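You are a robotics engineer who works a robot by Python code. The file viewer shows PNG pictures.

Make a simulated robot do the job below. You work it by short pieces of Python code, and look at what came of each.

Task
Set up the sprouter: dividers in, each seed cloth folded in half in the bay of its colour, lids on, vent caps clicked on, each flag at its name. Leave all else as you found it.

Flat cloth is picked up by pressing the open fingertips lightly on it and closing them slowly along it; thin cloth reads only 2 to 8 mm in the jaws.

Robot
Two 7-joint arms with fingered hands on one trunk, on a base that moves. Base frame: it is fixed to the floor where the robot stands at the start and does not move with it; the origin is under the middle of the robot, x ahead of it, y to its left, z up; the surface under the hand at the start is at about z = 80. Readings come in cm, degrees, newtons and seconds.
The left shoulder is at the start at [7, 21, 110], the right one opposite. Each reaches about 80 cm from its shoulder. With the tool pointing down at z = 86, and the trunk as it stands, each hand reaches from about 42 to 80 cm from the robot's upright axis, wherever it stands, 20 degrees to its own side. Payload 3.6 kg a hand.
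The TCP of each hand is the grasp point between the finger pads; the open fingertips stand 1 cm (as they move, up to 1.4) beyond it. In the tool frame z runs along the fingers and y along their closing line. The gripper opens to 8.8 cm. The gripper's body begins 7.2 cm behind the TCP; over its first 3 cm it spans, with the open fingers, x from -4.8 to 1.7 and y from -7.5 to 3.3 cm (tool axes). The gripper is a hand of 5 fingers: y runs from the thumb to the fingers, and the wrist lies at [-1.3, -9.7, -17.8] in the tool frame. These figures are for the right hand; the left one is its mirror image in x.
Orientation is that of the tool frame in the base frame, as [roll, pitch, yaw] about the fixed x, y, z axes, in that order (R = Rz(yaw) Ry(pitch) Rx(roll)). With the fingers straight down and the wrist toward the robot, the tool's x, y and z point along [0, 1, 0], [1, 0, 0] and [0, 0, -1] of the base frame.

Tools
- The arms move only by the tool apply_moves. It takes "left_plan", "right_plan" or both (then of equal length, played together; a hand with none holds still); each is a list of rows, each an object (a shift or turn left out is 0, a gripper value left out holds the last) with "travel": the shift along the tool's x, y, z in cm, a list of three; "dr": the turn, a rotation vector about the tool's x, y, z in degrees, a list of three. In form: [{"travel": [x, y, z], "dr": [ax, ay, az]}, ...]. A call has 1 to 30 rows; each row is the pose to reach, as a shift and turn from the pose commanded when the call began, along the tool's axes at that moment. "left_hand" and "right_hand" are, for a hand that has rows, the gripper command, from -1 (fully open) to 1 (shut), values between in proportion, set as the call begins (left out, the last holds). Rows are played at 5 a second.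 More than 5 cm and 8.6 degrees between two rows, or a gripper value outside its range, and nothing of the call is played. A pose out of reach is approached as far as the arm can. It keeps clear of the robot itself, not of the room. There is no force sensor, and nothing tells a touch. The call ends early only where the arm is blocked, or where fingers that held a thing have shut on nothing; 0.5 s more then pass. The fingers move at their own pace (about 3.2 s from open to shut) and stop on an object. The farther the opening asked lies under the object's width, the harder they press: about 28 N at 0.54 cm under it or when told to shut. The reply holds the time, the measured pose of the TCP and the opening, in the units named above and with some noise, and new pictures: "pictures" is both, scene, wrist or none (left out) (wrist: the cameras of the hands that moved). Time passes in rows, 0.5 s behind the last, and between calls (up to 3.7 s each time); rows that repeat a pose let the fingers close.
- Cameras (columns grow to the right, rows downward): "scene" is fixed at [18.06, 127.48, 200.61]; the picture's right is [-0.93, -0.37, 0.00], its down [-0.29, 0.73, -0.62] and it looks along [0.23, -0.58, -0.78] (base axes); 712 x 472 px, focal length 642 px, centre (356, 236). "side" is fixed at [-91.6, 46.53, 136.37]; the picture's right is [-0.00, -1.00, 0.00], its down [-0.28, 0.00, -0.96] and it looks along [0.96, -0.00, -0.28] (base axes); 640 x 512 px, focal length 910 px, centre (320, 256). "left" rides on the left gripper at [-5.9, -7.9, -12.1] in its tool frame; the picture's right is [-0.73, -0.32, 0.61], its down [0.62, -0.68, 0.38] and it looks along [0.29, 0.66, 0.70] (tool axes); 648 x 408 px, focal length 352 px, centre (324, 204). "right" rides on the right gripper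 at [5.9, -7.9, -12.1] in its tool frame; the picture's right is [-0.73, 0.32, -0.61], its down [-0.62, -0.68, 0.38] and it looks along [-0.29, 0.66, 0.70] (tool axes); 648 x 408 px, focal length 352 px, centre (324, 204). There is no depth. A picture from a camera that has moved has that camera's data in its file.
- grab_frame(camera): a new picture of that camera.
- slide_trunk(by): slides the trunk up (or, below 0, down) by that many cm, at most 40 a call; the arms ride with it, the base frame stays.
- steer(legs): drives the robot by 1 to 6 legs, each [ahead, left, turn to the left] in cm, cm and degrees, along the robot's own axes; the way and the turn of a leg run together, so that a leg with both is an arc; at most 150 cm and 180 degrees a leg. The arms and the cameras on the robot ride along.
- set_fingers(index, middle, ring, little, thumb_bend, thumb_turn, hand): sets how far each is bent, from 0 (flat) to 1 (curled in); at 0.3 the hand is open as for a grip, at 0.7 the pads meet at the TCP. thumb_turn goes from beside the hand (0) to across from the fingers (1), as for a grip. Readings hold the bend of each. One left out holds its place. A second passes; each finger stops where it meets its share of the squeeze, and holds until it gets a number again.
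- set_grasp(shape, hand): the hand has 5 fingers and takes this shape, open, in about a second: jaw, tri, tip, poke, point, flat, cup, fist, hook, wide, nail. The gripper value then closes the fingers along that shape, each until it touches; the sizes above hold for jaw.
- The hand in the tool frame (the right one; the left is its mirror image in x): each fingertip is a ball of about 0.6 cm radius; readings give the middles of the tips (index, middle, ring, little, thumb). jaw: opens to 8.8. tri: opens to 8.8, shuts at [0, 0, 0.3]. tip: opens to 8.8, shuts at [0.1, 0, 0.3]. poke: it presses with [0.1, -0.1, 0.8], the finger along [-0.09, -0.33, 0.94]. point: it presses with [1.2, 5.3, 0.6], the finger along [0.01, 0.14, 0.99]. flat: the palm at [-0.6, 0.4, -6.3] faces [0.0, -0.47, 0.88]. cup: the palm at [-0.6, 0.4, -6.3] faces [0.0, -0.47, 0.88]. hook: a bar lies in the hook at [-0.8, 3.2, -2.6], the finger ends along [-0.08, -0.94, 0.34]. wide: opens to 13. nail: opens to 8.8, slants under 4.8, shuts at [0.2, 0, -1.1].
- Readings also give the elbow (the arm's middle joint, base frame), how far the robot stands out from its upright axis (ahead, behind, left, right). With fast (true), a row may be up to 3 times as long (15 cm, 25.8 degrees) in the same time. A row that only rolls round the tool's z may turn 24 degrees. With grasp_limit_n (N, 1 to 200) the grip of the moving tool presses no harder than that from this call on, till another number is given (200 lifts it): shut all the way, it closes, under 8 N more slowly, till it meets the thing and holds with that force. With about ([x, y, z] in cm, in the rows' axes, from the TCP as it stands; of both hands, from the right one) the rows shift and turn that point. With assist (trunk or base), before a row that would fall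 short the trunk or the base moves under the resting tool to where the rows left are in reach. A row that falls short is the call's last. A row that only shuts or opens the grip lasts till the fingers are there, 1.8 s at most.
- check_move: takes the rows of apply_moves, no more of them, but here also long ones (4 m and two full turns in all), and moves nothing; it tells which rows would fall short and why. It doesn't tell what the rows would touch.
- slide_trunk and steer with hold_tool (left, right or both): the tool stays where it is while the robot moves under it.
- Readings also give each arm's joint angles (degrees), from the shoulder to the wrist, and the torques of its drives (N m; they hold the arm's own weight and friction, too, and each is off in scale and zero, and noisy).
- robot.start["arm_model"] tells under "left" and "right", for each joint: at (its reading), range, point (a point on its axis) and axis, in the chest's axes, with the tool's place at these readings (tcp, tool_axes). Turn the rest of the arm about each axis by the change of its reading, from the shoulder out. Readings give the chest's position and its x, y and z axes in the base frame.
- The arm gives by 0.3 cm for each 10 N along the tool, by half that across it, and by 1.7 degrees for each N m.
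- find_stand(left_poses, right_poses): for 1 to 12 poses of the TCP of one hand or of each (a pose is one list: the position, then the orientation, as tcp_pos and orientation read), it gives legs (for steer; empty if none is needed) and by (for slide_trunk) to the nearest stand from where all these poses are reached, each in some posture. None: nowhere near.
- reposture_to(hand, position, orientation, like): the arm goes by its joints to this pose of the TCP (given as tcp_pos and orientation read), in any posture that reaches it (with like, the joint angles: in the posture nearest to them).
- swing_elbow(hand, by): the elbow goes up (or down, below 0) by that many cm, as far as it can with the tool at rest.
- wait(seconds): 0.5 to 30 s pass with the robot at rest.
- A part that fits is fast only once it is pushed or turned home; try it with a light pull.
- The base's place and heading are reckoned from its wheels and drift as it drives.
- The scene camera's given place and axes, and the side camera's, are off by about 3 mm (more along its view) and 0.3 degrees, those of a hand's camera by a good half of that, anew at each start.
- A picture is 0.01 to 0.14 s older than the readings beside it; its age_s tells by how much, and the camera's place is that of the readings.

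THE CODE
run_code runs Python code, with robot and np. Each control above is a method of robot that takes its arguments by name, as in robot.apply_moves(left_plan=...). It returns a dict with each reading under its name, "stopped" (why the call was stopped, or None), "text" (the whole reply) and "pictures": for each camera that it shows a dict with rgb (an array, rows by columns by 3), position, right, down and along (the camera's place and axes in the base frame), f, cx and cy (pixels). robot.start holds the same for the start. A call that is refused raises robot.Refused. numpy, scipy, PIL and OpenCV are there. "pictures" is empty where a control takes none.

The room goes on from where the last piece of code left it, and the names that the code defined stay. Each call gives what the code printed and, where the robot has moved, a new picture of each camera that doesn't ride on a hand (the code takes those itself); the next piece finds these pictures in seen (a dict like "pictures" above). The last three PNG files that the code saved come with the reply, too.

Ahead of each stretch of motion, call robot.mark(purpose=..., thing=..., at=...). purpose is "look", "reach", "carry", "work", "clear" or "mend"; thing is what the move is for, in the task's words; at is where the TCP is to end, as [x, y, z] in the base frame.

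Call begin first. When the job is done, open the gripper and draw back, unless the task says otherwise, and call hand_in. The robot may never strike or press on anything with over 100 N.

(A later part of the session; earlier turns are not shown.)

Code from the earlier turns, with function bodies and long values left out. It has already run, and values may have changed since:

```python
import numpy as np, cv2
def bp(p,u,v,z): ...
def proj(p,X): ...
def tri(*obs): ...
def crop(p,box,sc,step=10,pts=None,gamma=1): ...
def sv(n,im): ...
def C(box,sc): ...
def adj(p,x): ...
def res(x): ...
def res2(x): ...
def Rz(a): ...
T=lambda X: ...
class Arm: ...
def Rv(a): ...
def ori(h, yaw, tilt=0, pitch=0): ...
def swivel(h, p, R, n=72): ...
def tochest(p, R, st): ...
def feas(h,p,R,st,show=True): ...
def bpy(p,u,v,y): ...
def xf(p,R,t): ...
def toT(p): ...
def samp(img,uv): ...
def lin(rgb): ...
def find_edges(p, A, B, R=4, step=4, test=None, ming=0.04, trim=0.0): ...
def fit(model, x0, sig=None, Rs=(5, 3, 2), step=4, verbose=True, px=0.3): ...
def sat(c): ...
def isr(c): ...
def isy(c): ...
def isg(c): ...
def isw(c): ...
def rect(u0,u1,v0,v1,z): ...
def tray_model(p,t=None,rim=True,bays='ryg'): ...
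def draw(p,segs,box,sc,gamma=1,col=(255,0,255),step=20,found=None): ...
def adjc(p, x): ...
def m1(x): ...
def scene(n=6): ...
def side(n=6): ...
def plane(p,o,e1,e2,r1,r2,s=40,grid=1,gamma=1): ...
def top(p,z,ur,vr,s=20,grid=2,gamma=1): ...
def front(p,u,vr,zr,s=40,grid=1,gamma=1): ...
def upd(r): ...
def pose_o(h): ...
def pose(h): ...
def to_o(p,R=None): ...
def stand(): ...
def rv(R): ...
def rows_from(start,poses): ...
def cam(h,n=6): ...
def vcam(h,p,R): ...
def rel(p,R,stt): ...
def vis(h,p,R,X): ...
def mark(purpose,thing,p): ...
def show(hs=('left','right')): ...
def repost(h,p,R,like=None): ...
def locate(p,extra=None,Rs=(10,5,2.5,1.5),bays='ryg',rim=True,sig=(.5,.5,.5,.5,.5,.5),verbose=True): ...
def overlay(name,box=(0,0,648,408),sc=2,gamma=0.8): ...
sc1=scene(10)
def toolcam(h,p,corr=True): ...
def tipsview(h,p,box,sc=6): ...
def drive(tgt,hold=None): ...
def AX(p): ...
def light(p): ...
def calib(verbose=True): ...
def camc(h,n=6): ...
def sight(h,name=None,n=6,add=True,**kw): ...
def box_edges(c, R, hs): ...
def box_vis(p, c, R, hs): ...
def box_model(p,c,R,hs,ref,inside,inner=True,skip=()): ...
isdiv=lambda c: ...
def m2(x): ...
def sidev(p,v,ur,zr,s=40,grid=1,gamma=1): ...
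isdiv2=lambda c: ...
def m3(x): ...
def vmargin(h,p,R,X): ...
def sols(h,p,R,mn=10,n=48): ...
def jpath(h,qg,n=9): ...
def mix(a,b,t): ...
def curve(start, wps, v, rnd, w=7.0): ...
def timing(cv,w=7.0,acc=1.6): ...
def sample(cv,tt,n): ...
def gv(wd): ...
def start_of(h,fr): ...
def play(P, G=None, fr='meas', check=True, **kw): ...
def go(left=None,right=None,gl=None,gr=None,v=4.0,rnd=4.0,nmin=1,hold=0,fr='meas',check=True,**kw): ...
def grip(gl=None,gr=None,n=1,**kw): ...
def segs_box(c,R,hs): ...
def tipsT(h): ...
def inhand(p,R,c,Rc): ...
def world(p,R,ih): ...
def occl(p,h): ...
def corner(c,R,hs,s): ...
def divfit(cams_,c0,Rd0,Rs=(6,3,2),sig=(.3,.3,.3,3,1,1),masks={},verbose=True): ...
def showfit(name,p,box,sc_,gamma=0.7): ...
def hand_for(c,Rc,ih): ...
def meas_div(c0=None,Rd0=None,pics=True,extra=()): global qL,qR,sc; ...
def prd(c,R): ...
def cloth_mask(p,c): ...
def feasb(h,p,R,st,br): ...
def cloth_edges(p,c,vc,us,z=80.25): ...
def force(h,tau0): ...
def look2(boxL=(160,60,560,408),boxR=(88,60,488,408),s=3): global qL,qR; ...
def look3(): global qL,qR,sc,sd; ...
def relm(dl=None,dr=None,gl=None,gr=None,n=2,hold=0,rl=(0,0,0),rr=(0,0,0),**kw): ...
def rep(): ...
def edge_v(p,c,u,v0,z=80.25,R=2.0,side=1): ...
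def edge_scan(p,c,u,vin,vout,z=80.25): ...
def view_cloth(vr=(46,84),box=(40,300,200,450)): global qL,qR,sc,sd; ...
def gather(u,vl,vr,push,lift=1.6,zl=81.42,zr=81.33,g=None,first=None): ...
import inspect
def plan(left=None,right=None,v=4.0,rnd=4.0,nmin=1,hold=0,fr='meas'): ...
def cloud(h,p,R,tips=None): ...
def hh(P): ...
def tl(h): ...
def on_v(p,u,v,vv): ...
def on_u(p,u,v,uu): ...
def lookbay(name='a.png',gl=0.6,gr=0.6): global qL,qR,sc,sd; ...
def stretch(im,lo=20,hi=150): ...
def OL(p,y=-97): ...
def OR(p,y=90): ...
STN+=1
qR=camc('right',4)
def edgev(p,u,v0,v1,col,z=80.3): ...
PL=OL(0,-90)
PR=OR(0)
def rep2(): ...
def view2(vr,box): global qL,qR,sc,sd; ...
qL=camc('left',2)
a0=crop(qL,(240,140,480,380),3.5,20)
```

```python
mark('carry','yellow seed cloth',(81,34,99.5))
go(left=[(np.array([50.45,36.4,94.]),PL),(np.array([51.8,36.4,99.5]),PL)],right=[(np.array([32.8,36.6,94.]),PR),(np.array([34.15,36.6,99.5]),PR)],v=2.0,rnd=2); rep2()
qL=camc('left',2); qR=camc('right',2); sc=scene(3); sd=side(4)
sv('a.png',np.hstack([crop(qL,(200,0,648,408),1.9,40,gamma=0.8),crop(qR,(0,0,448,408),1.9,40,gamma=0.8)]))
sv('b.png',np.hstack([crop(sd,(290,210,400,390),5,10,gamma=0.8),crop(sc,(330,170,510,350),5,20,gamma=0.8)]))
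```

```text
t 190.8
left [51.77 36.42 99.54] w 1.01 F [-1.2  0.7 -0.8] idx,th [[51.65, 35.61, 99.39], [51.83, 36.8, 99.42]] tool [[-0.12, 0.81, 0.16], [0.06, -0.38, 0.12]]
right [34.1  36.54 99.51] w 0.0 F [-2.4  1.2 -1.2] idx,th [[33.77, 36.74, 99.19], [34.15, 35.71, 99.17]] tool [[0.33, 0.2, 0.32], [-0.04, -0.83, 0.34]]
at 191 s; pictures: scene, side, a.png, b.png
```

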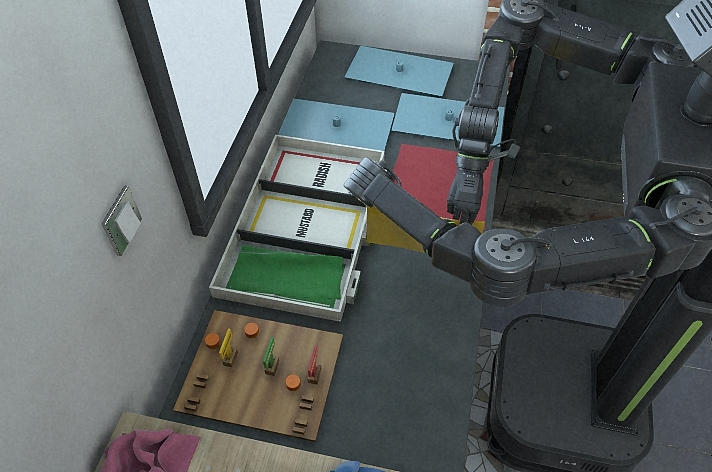

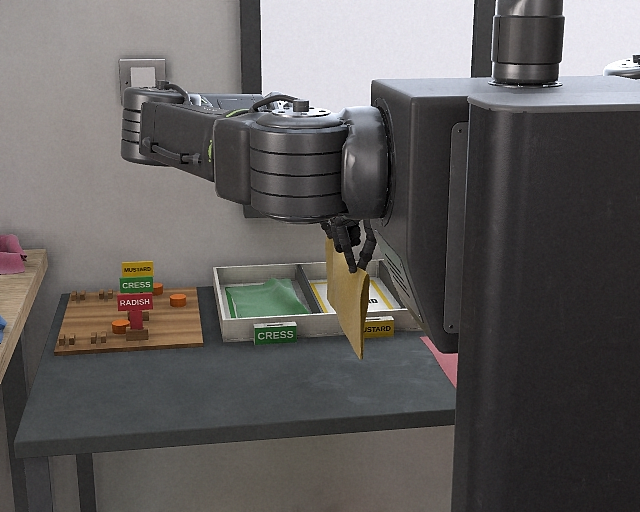

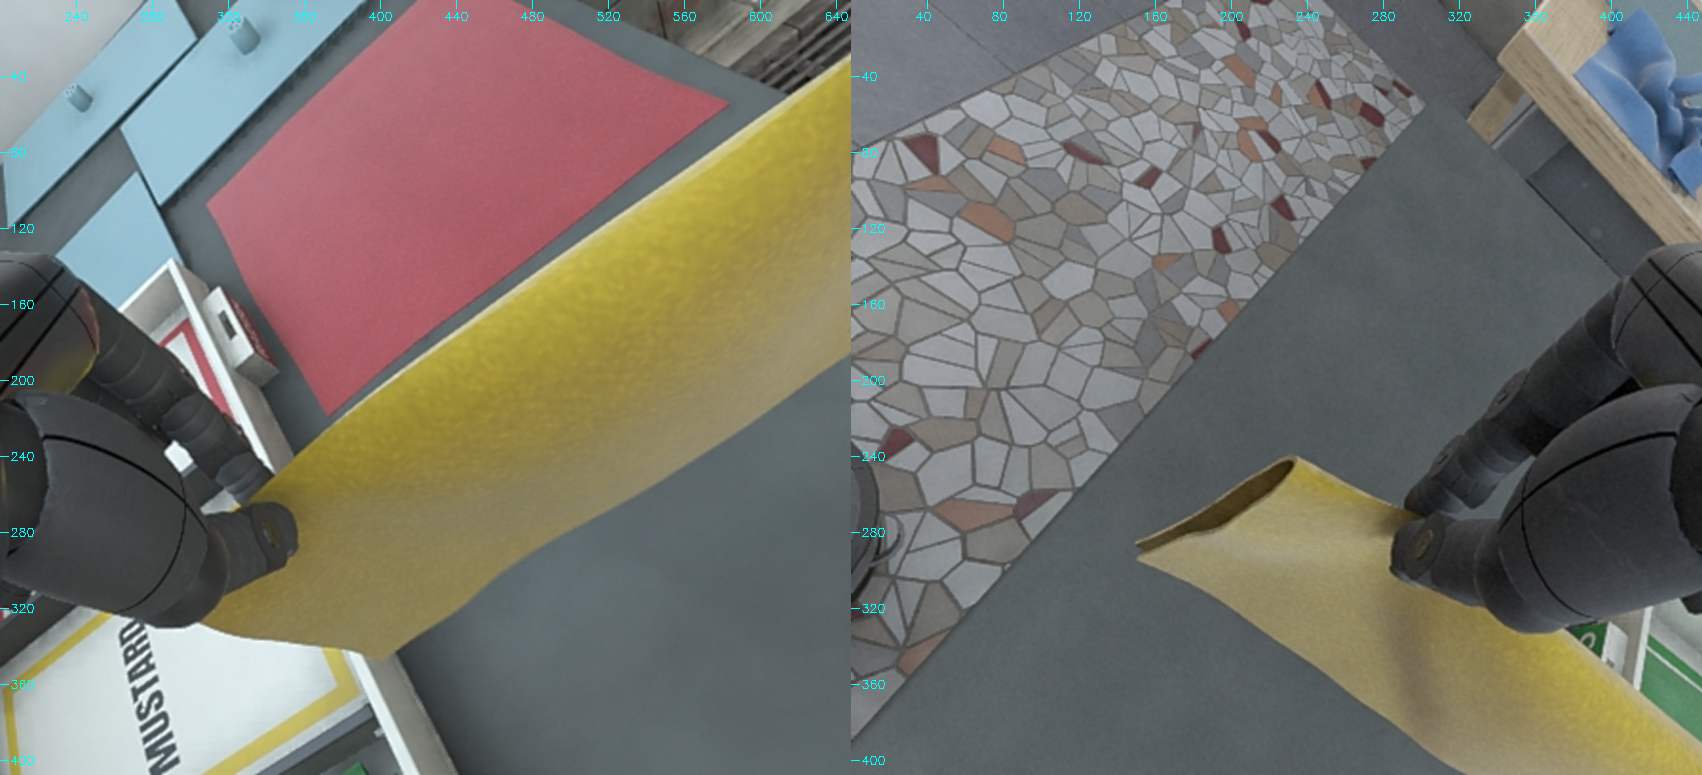

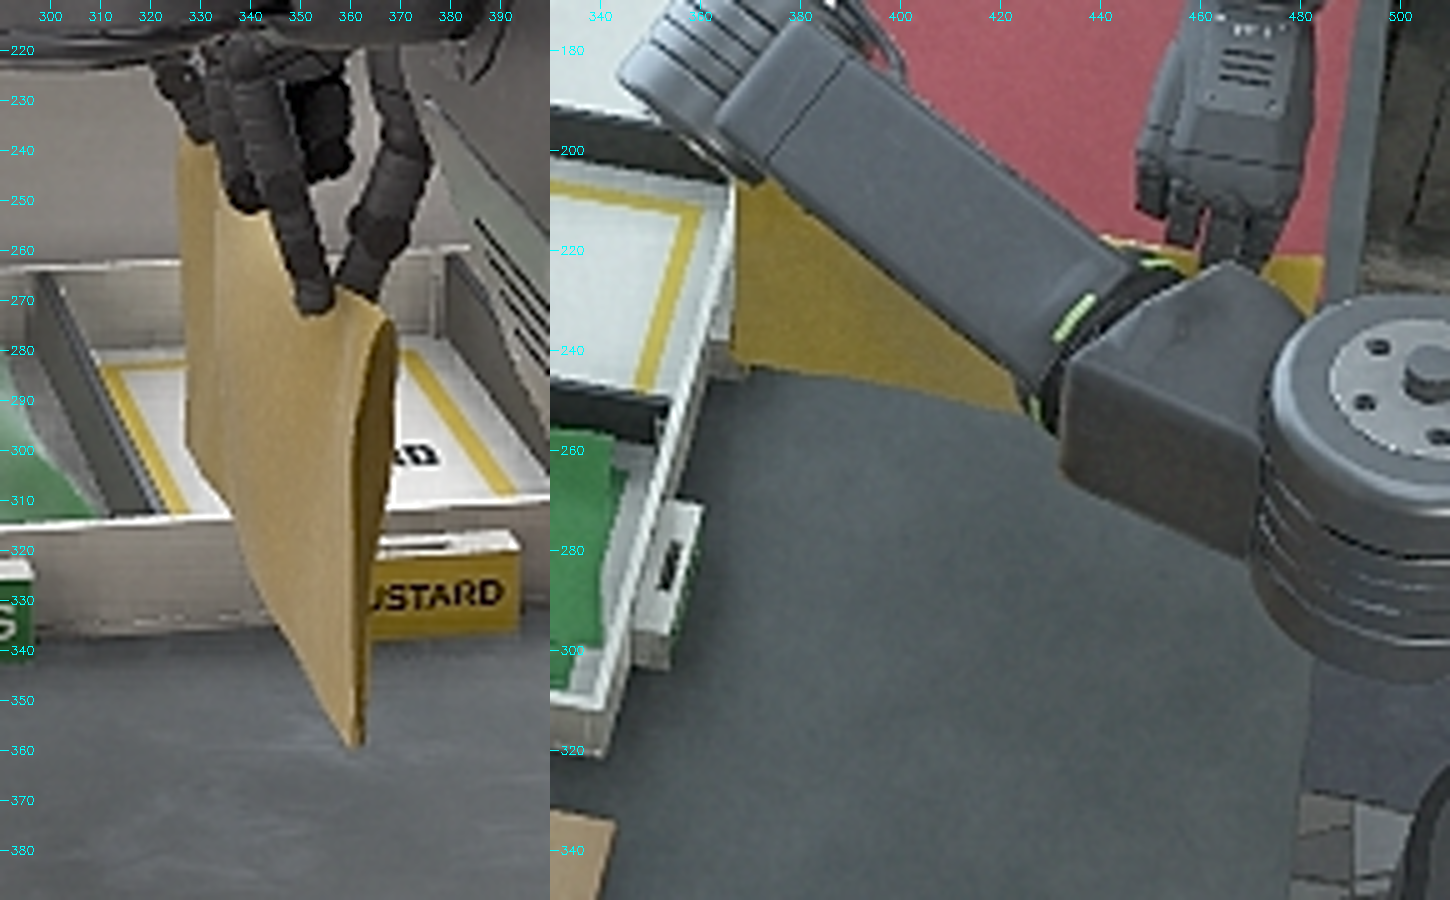

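```python
drive((20.6,25.2,0)); STN+=1
qL=sight('left','a.png',add=True,Rs=(12,6,3,1.5),sig=(1,)*6,bays=(0,1)) if False else sight('left','a.png',add=False,Rs=(12,6,3,1.5),sig=(1,)*6)
print(camc('left',1)['position'],qL['position']); show(); rep2()
qR=camc('right',2); sd=side(3)
sv('b.png',np.hstack([crop(qR,(0,0,648,408),1.4,40,gamma=0.8),crop(sd,(230,170,400,370),2.856,20,gamma=0.8)[:571]]))
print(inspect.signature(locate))
```

```text
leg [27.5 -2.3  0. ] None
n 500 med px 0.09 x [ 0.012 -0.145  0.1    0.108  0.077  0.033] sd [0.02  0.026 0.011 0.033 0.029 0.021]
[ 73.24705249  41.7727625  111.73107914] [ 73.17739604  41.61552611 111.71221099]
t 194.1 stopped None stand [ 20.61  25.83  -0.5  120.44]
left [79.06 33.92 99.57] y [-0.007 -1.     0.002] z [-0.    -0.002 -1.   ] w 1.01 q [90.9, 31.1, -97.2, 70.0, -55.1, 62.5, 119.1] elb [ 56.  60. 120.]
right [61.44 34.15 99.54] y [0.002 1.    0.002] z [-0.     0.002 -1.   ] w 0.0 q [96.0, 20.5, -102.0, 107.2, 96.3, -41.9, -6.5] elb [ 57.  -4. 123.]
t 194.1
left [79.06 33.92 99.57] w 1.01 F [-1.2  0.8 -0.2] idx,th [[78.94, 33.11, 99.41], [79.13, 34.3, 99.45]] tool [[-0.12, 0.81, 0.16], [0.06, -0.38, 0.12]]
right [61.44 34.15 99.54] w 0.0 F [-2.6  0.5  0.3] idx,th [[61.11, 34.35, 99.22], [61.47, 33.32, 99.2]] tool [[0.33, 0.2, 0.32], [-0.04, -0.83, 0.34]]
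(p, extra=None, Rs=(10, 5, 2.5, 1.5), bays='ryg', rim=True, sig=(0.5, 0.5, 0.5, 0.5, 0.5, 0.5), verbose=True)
at 194 s; pictures: scene, side, a.png, b.png
```

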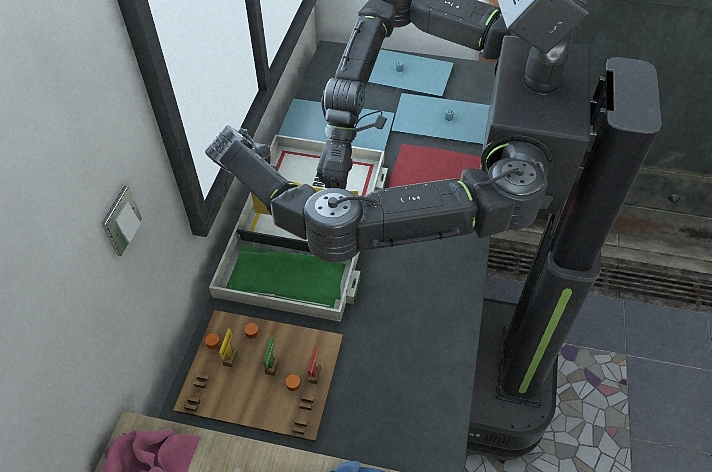

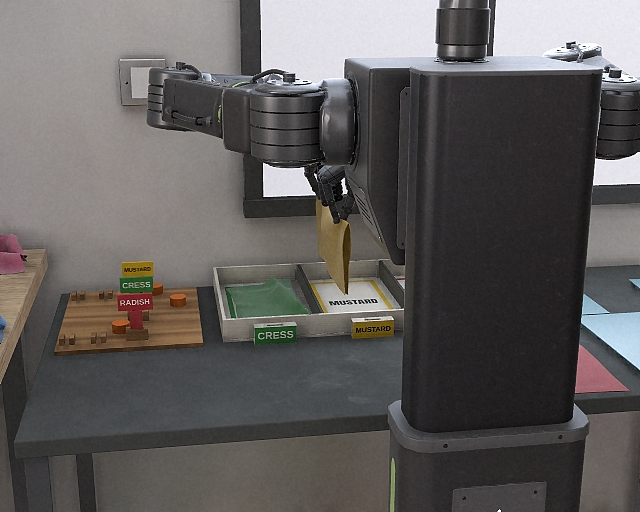

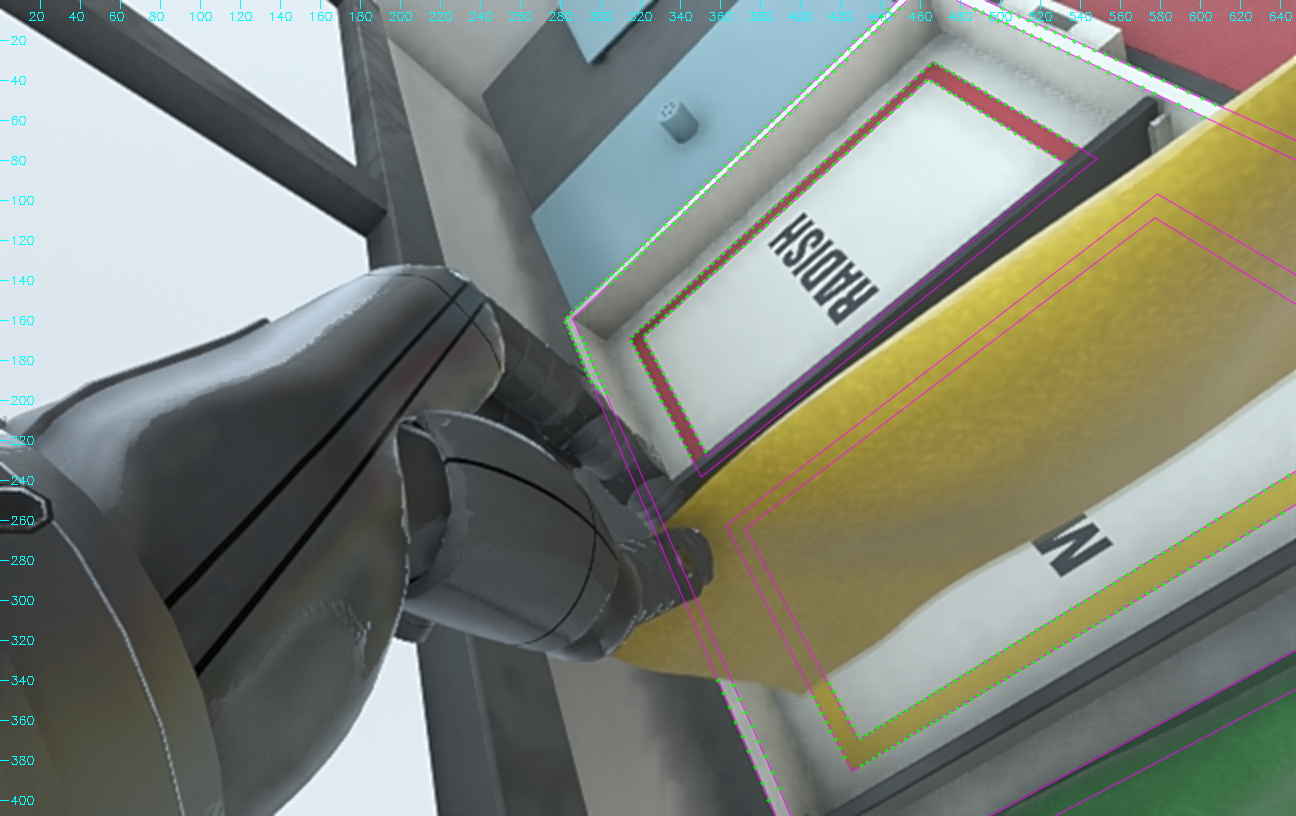

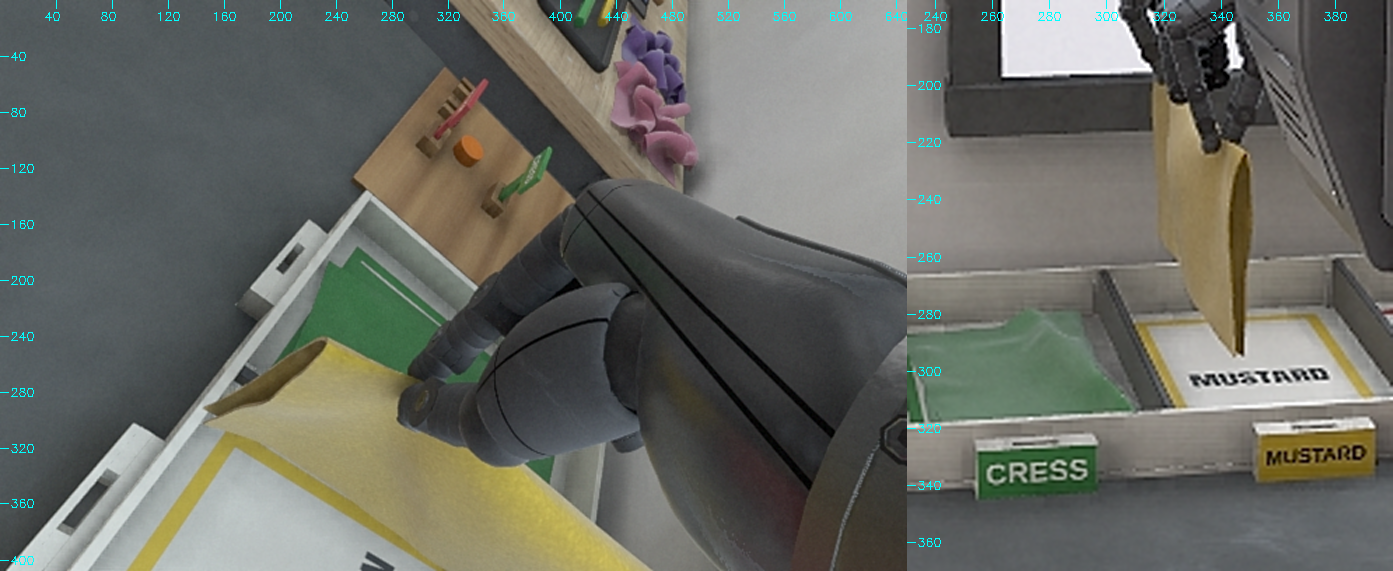

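```python
STN=4
qL=sight('left',None,add=True,Rs=(12,6,3,1.5),sig=(1,)*6,bays='ry'); calib(); show()
qL=camc('left',2); qR=camc('right',2); sd=side(4)
print('nearL',tri((sd,344.5,294),(qR,147,291))[0],'nearR',tri((sd,347,294),(qR,147,301))[0],'far',tri((sd,318,257),(qL,404,347))[0])
print(np.round([bp(qL,*uv,87.3) for uv in [(404,347),(440,320),(475,290),(540,254),(600,220),(648,187)]],1).tolist())
print(np.round([bp(qR,*uv,87.3) for uv in [(147,301),(170,310),(200,332),(250,370),(310,406)]],1).tolist())
```

```text
n 500 med px 0.09 x [ 0.003 -0.143  0.108  0.108  0.085  0.03 ] sd [0.02  0.026 0.011 0.034 0.029 0.021]
mc [-0.07 -0.1  -0.1   0.08  0.12 -0.22 -0.07 -0.04  0.38  0.    0.11 -0.3 ] z,tilt [-0.1  -0.01 -0.03] stands [[0.23, 0.22, 0.31], [0.76, 0.06, 0.44], [0.92, 0.1, 0.56]]
res [[-0.01, -0.06, -0.05, -0.03, 0.03, -0.04], [0.01, 0.06, 0.02, -0.01, 0.03, 0.02], [0.0, 0.0, 0.03, 0.02, 0.02, -0.03], [-0.0, -0.0, 0.02, 0.03, 0.03, -0.05]]
t 194.1 stopped None stand [ 20.5   25.77  -0.62 120.44]
left [78.97 33.74 99.57] y [-0.009 -1.     0.002] z [-0.    -0.002 -1.   ] w 1.01 q [90.9, 31.1, -97.2, 70.0, -55.1, 62.5, 119.1] elb [ 56.  59. 120.]
right [61.34 34.   99.54] y [0.004 1.    0.002] z [-0.     0.002 -1.   ] w 0.0 q [96.0, 20.5, -102.0, 107.2, 96.3, -41.9, -6.5] elb [ 57.  -4. 123.]
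nearL [57.35247258 33.45553933 87.50840042] nearR [57.71933085 32.98382311 87.36586999] far [82.57995133 33.68888081 86.4793553 ]
[[82.3, 33.9, 87.3], [79.1, 33.7, 87.3], [76.0, 33.3, 87.3], [71.5, 33.7, 87.3], [67.8, 33.9, 87.3], [64.9, 33.9, 87.3]]
[[57.7, 33.0, 87.3], [59.2, 33.3, 87.3], [61.6, 33.1, 87.3], [65.9, 32.7, 87.3], [71.5, 32.8, 87.3]]
at 194 s; pictures: none, as the robot has not moved
```

```python
def lay(W,uF,uN,dF=0.0,dN=0.0,zF=0.0,zN=0.0,lean=10):
    pts=[(0.3,96.0,0,1.6),(0.4,93.2,0,1.1),(-0.5,92.2,0,0.8),(-3.6,89.9,2,1.3),(-7.3,86.6,6,1.3),(-11.8,83.3,lean,1.0)]
    wt=[1,1,1,0.6,0.3,0]
    WL=[(np.array([uF,W+x+dF*w,z+zF*w]),OL(p,-90),s) for (x,z,p,s),w in zip(pts,wt)]
    WR=[(np.array([uN,W+x+dN*w,z+zN*w]),OR(p),s) for (x,z,p,s),w in zip(pts,wt)]
    return plan(left=WL,right=WR,v=1.5,rnd=0.6)
P=lay(35.75,81.15,63.55,dF=-0.25,dN=0.2,zF=0.3,zN=-0.1)
print(len(P['left']))
mark('carry','yellow seed cloth',(81.15,24.0,83.3))
play(P); show(); lookbay(gl=0.8,gr=0.8); sv('b.png',np.hstack([crop(sd,(290,220,410,350),6,10,gamma=0.8),crop(sc,(220,150,380,280),6,20,gamma=0.8)]))
```

```text
20
t 199.9 stopped None stand [ 20.5   25.77  -0.62 120.42]
left [81.17 23.96 83.28] y [-0.001 -0.985 -0.174] z [ 0.005  0.174 -0.985] w 1.01 q [75.3, -0.4, -102.6, 30.8, -60.5, 58.1, 111.0] elb [ 57.  43. 112.]
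right [63.55 23.94 83.3 ] y [0.    0.985 0.172] z [ 0.001  0.172 -0.985] w 0.0 q [69.6, 37.3, -102.4, 99.1, 103.9, -29.1, -48.0] elb [ 51. -12. 111.]
at 200 s; pictures: scene, side, a.png, b.png
```

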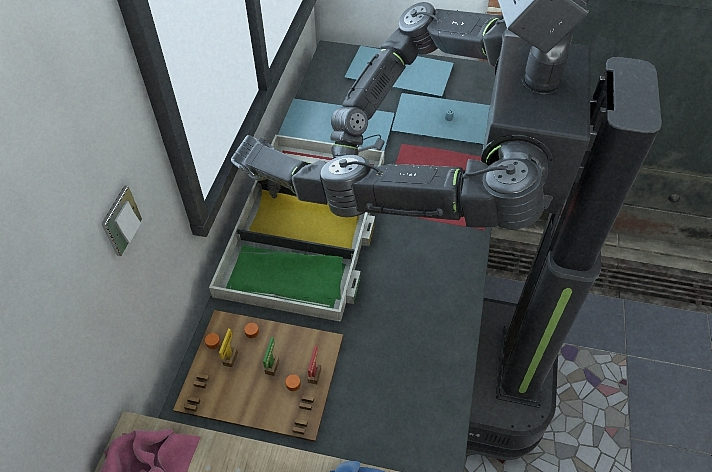

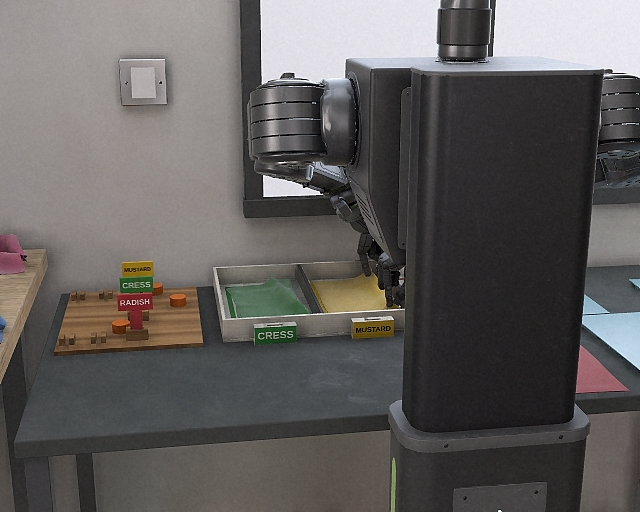

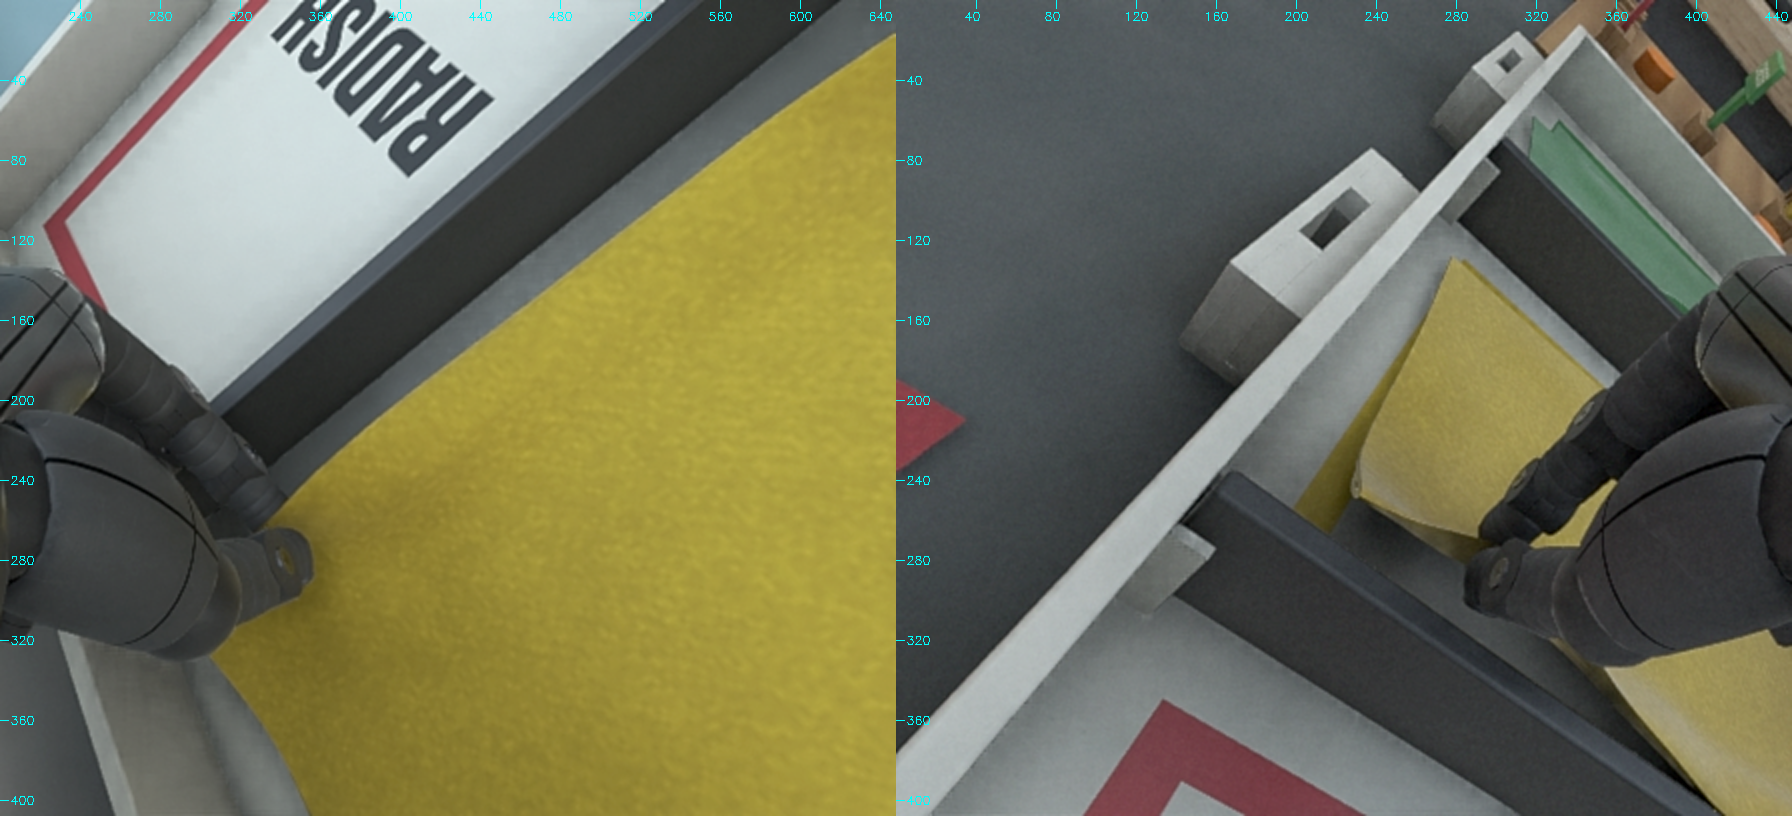

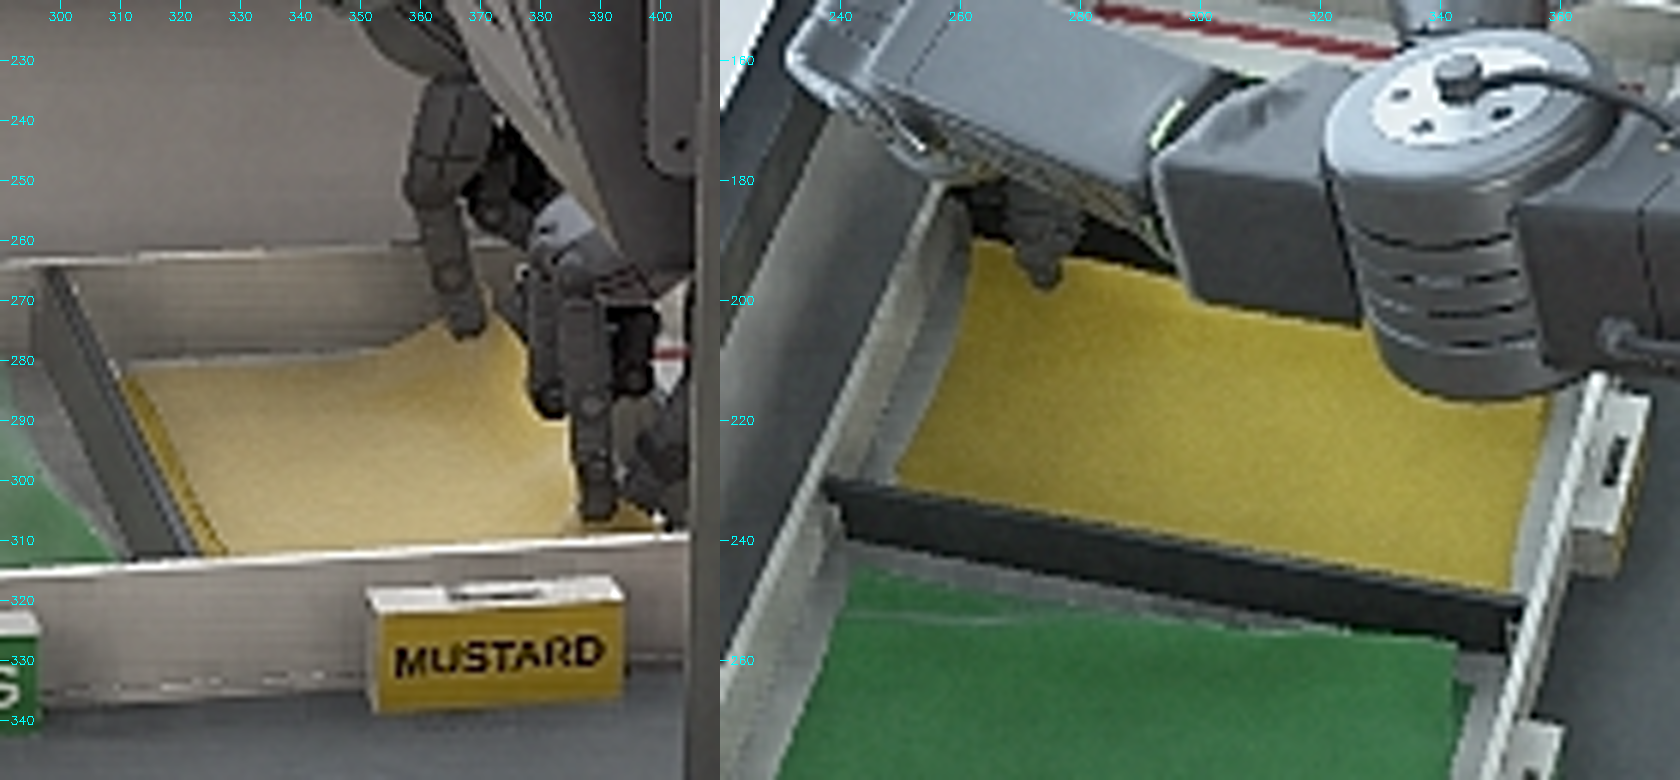

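```python
def release_up(zt=90.):
    pl_,Rl_=pose('left'); pr_,Rr_=pose('right')
    dz=[0.1,0.5,1.3,2.6,4.2,5.8,zt-pl_[2]]; dv=[0,0.1,0.25,0.4,0.5,0.5,0.5]; fr=[0,0.05,0.2,0.45,0.7,0.9,1]
    P={'left':[(pl_+[0,b,a],Rv(rv(PL@Rl_.T)*f)@Rl_) for a,b,f in zip(dz,dv,fr)],'right':[(pr_+[0,b,a],Rv(rv(PR@Rr_.T)*f)@Rr_) for a,b,f in zip(dz,dv,fr)]}
    return play(P,{'left':gv(4.8),'right':gv(4.8)})
mark('clear','yellow seed cloth',(81.15,24.5,90))
release_up(); show(); lookbay(gl=0.8,gr=0.8)
sv('b.png',np.hstack([top(qL,80.9,(56,88),(18,40),28,2,0.8),top(qR,80.9,(56,88),(18,40),28,2,0.8)]))
sv('c.png',crop(sd,(290,240,410,330),8,10,gamma=0.8))
```

```text
t 202.8 stopped None stand [ 20.5   25.77  -0.62 120.51]
left [81.25 24.43 89.93] y [-0.002 -1.     0.002] z [-0.004 -0.002 -1.   ] w 4.97 q [79.9, 10.9, -97.2, 46.9, -56.4, 57.3, 113.1] elb [ 58.  49. 115.]
right [63.58 24.49 90.02] y [0.    1.    0.002] z [-0.006  0.002 -1.   ] w 5.0 q [84.6, 34.2, -106.5, 106.1, 96.2, -37.8, -26.2] elb [ 54. -11. 117.]
at 203 s; pictures: scene, side, a.png, b.png, c.png
```

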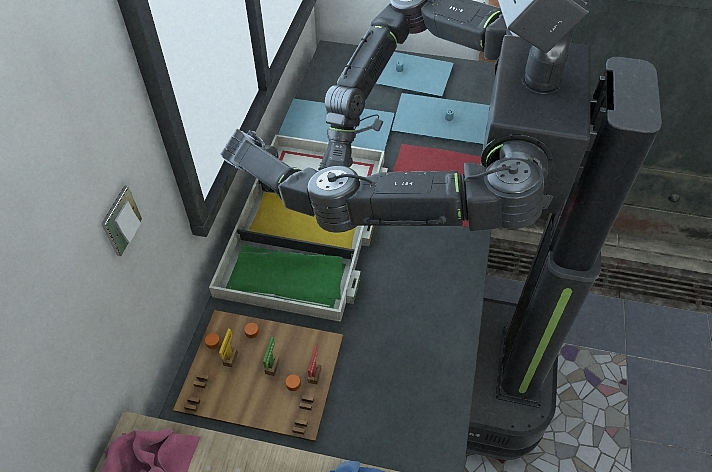

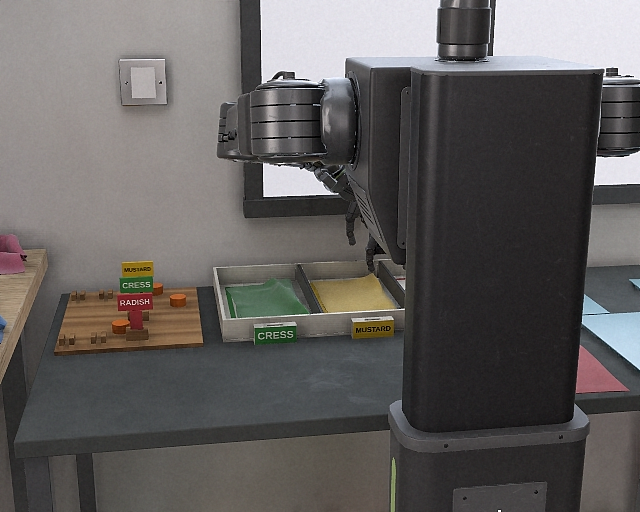

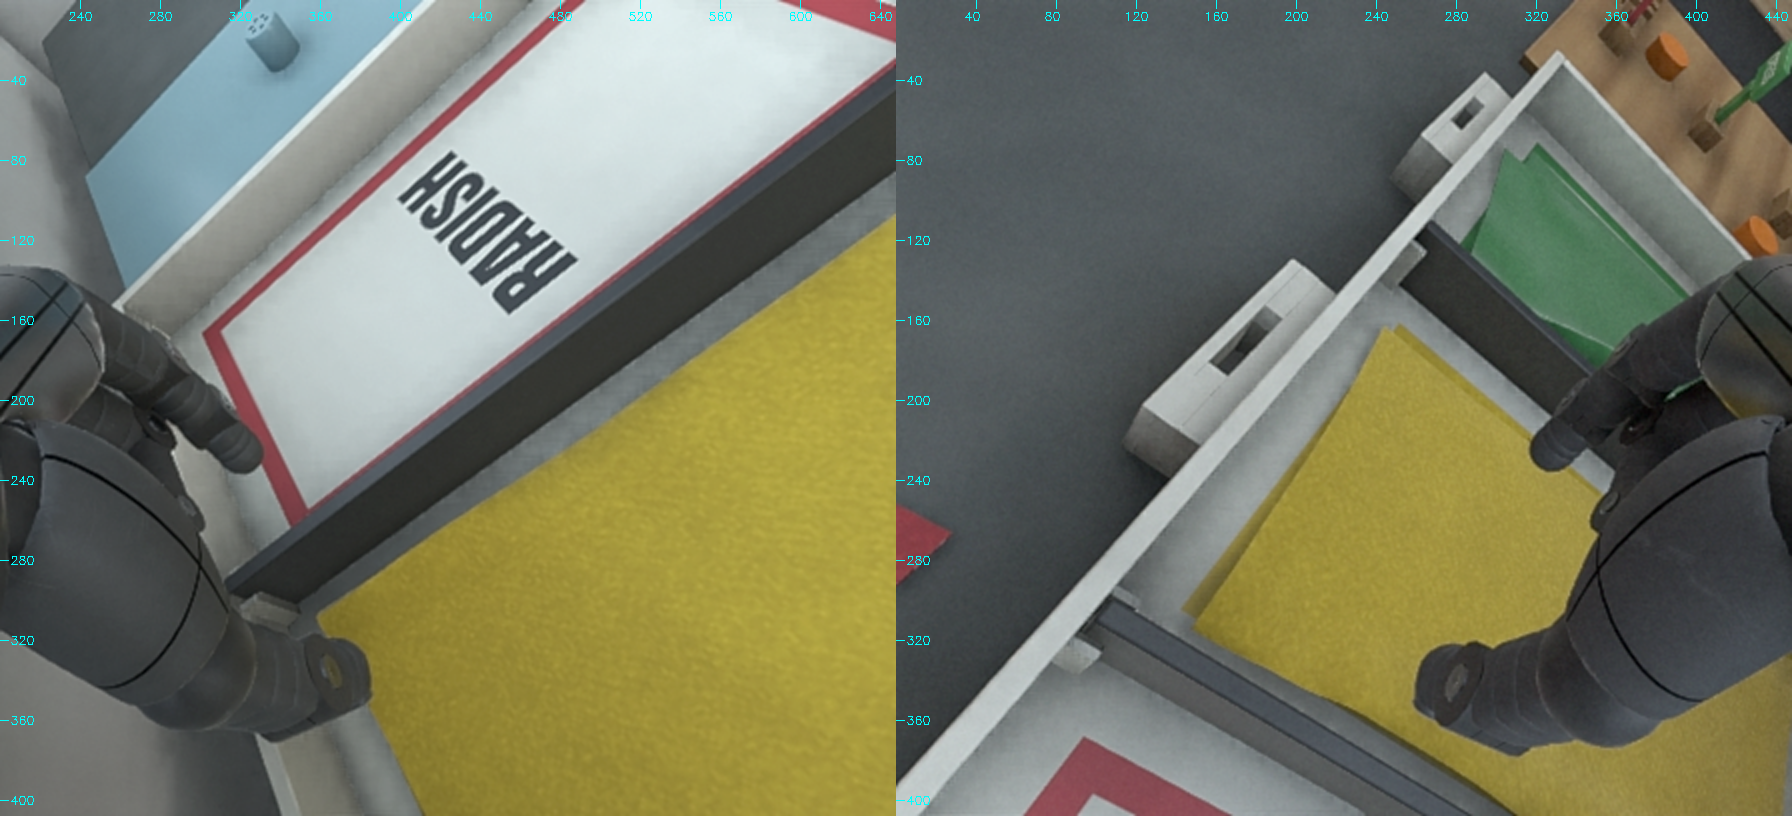

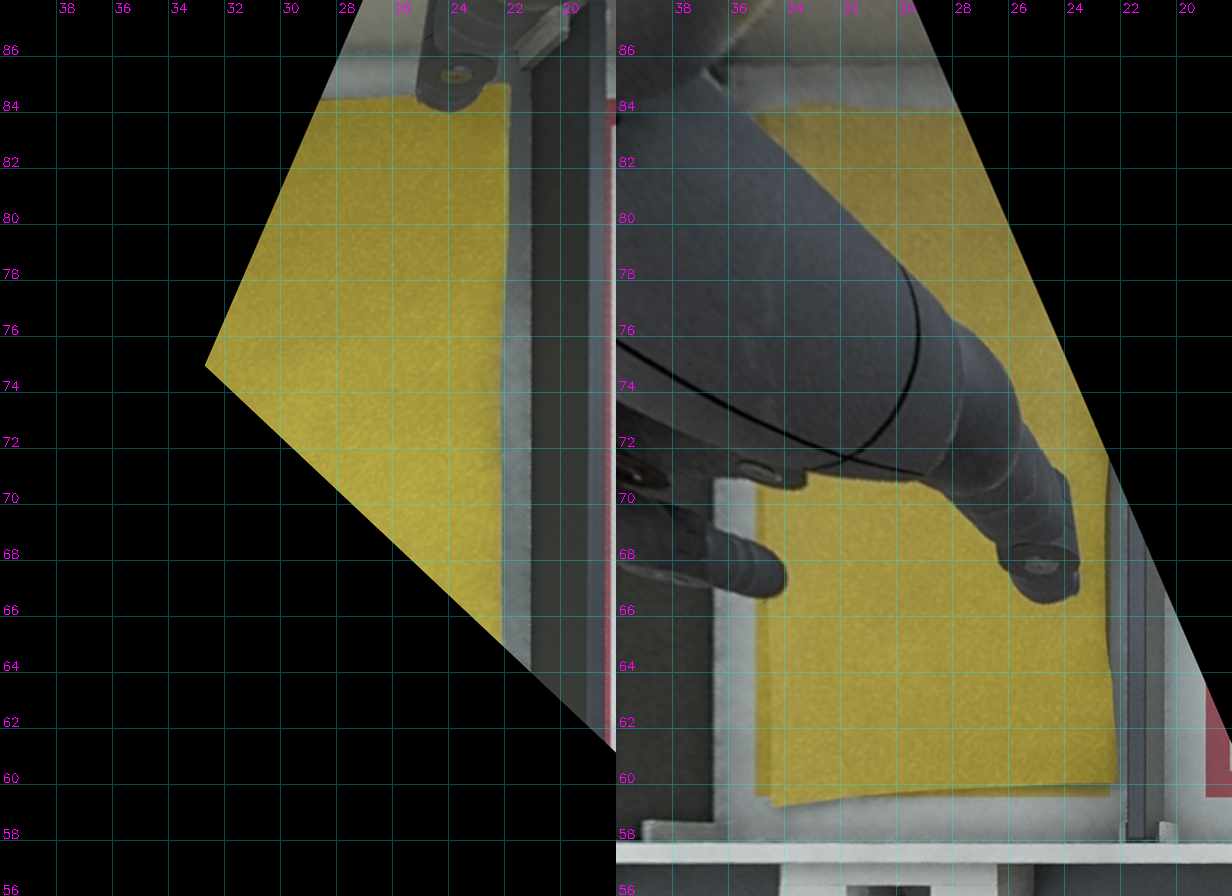

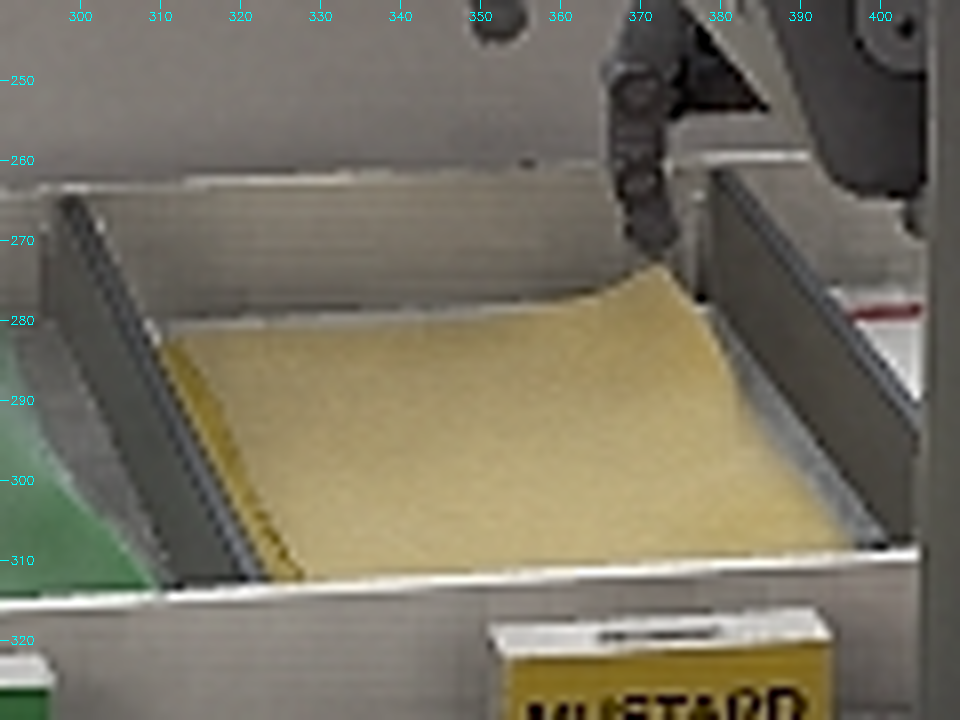

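```python
mark('reach','red seed cloth',(33,8.9,81.1))
drive((-5.8,1.5,0)); show()
qL=camc('left',4); qR=camc('right',4); sc=scene(4)
for u in (31,33.3,36,40,46,50.5,53):
    print(u,'R-edge: sc',edgev(sc1,u,-2,-5.5,'r'),'qL',edgev(qL,u,-2,-5.5,'r'),'qR',edgev(qR,u,-2,-5.5,'r'),'| L-edge: sc',edgev(sc1,u,19.5,22.8,'r'),'qR',edgev(qR,u,19.5,22.8,'r'))
sv('a.png',np.hstack([top(sc1,80.3,(26,58),(-8,24),18,2,0.8),top(qL,80.3,(26,58),(-8,24),18,2,0.8),top(qR,80.3,(26,58),(-8,24),18,2,0.8)]))
sv('b.png',top(sc,80.9,(54,88),(0,56),24,2,0.7))
```

```text
leg [-26.2 -24.4   0.6] None
t 205.6 stopped None stand [ -6.12   1.28  -0.72 120.52]
left [54.69  0.08 89.99] y [-0.002 -1.    -0.   ] z [-0.004  0.    -1.   ] w 4.97 q [79.9, 11.0, -97.2, 47.2, -56.4, 57.2, 113.3] elb [ 31.  25. 115.]
right [37.08  0.14 90.05] y [0.002 1.    0.004] z [-0.004  0.004 -1.   ] w 5.0 q [84.6, 34.3, -106.5, 106.1, 96.1, -37.7, -26.2] elb [ 27. -35. 117.]
31 R-edge: sc -3.31 qL nan qR -3.41 | L-edge: sc 20.61 qR 21.21
33.3 R-edge: sc -3.4 qL nan qR -3.47 | L-edge: sc 20.81 qR 21.11
36 R-edge: sc -3.49 qL nan qR -3.6 | L-edge: sc 21.44 qR 21.12
40 R-edge: sc -3.79 qL -3.94 qR nan | L-edge: sc 21.33 qR 21.05
46 R-edge: sc -3.85 qL -4.03 qR nan | L-edge: sc 21.05 qR nan
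50.5 R-edge: sc -3.65 qL -3.87 qR nan | L-edge: sc 20.57 qR 20.72
53 R-edge: sc -3.74 qL -3.85 qR nan | L-edge: sc 19.5 qR 21.62
at 206 s; pictures: scene, side, a.png, b.png
```

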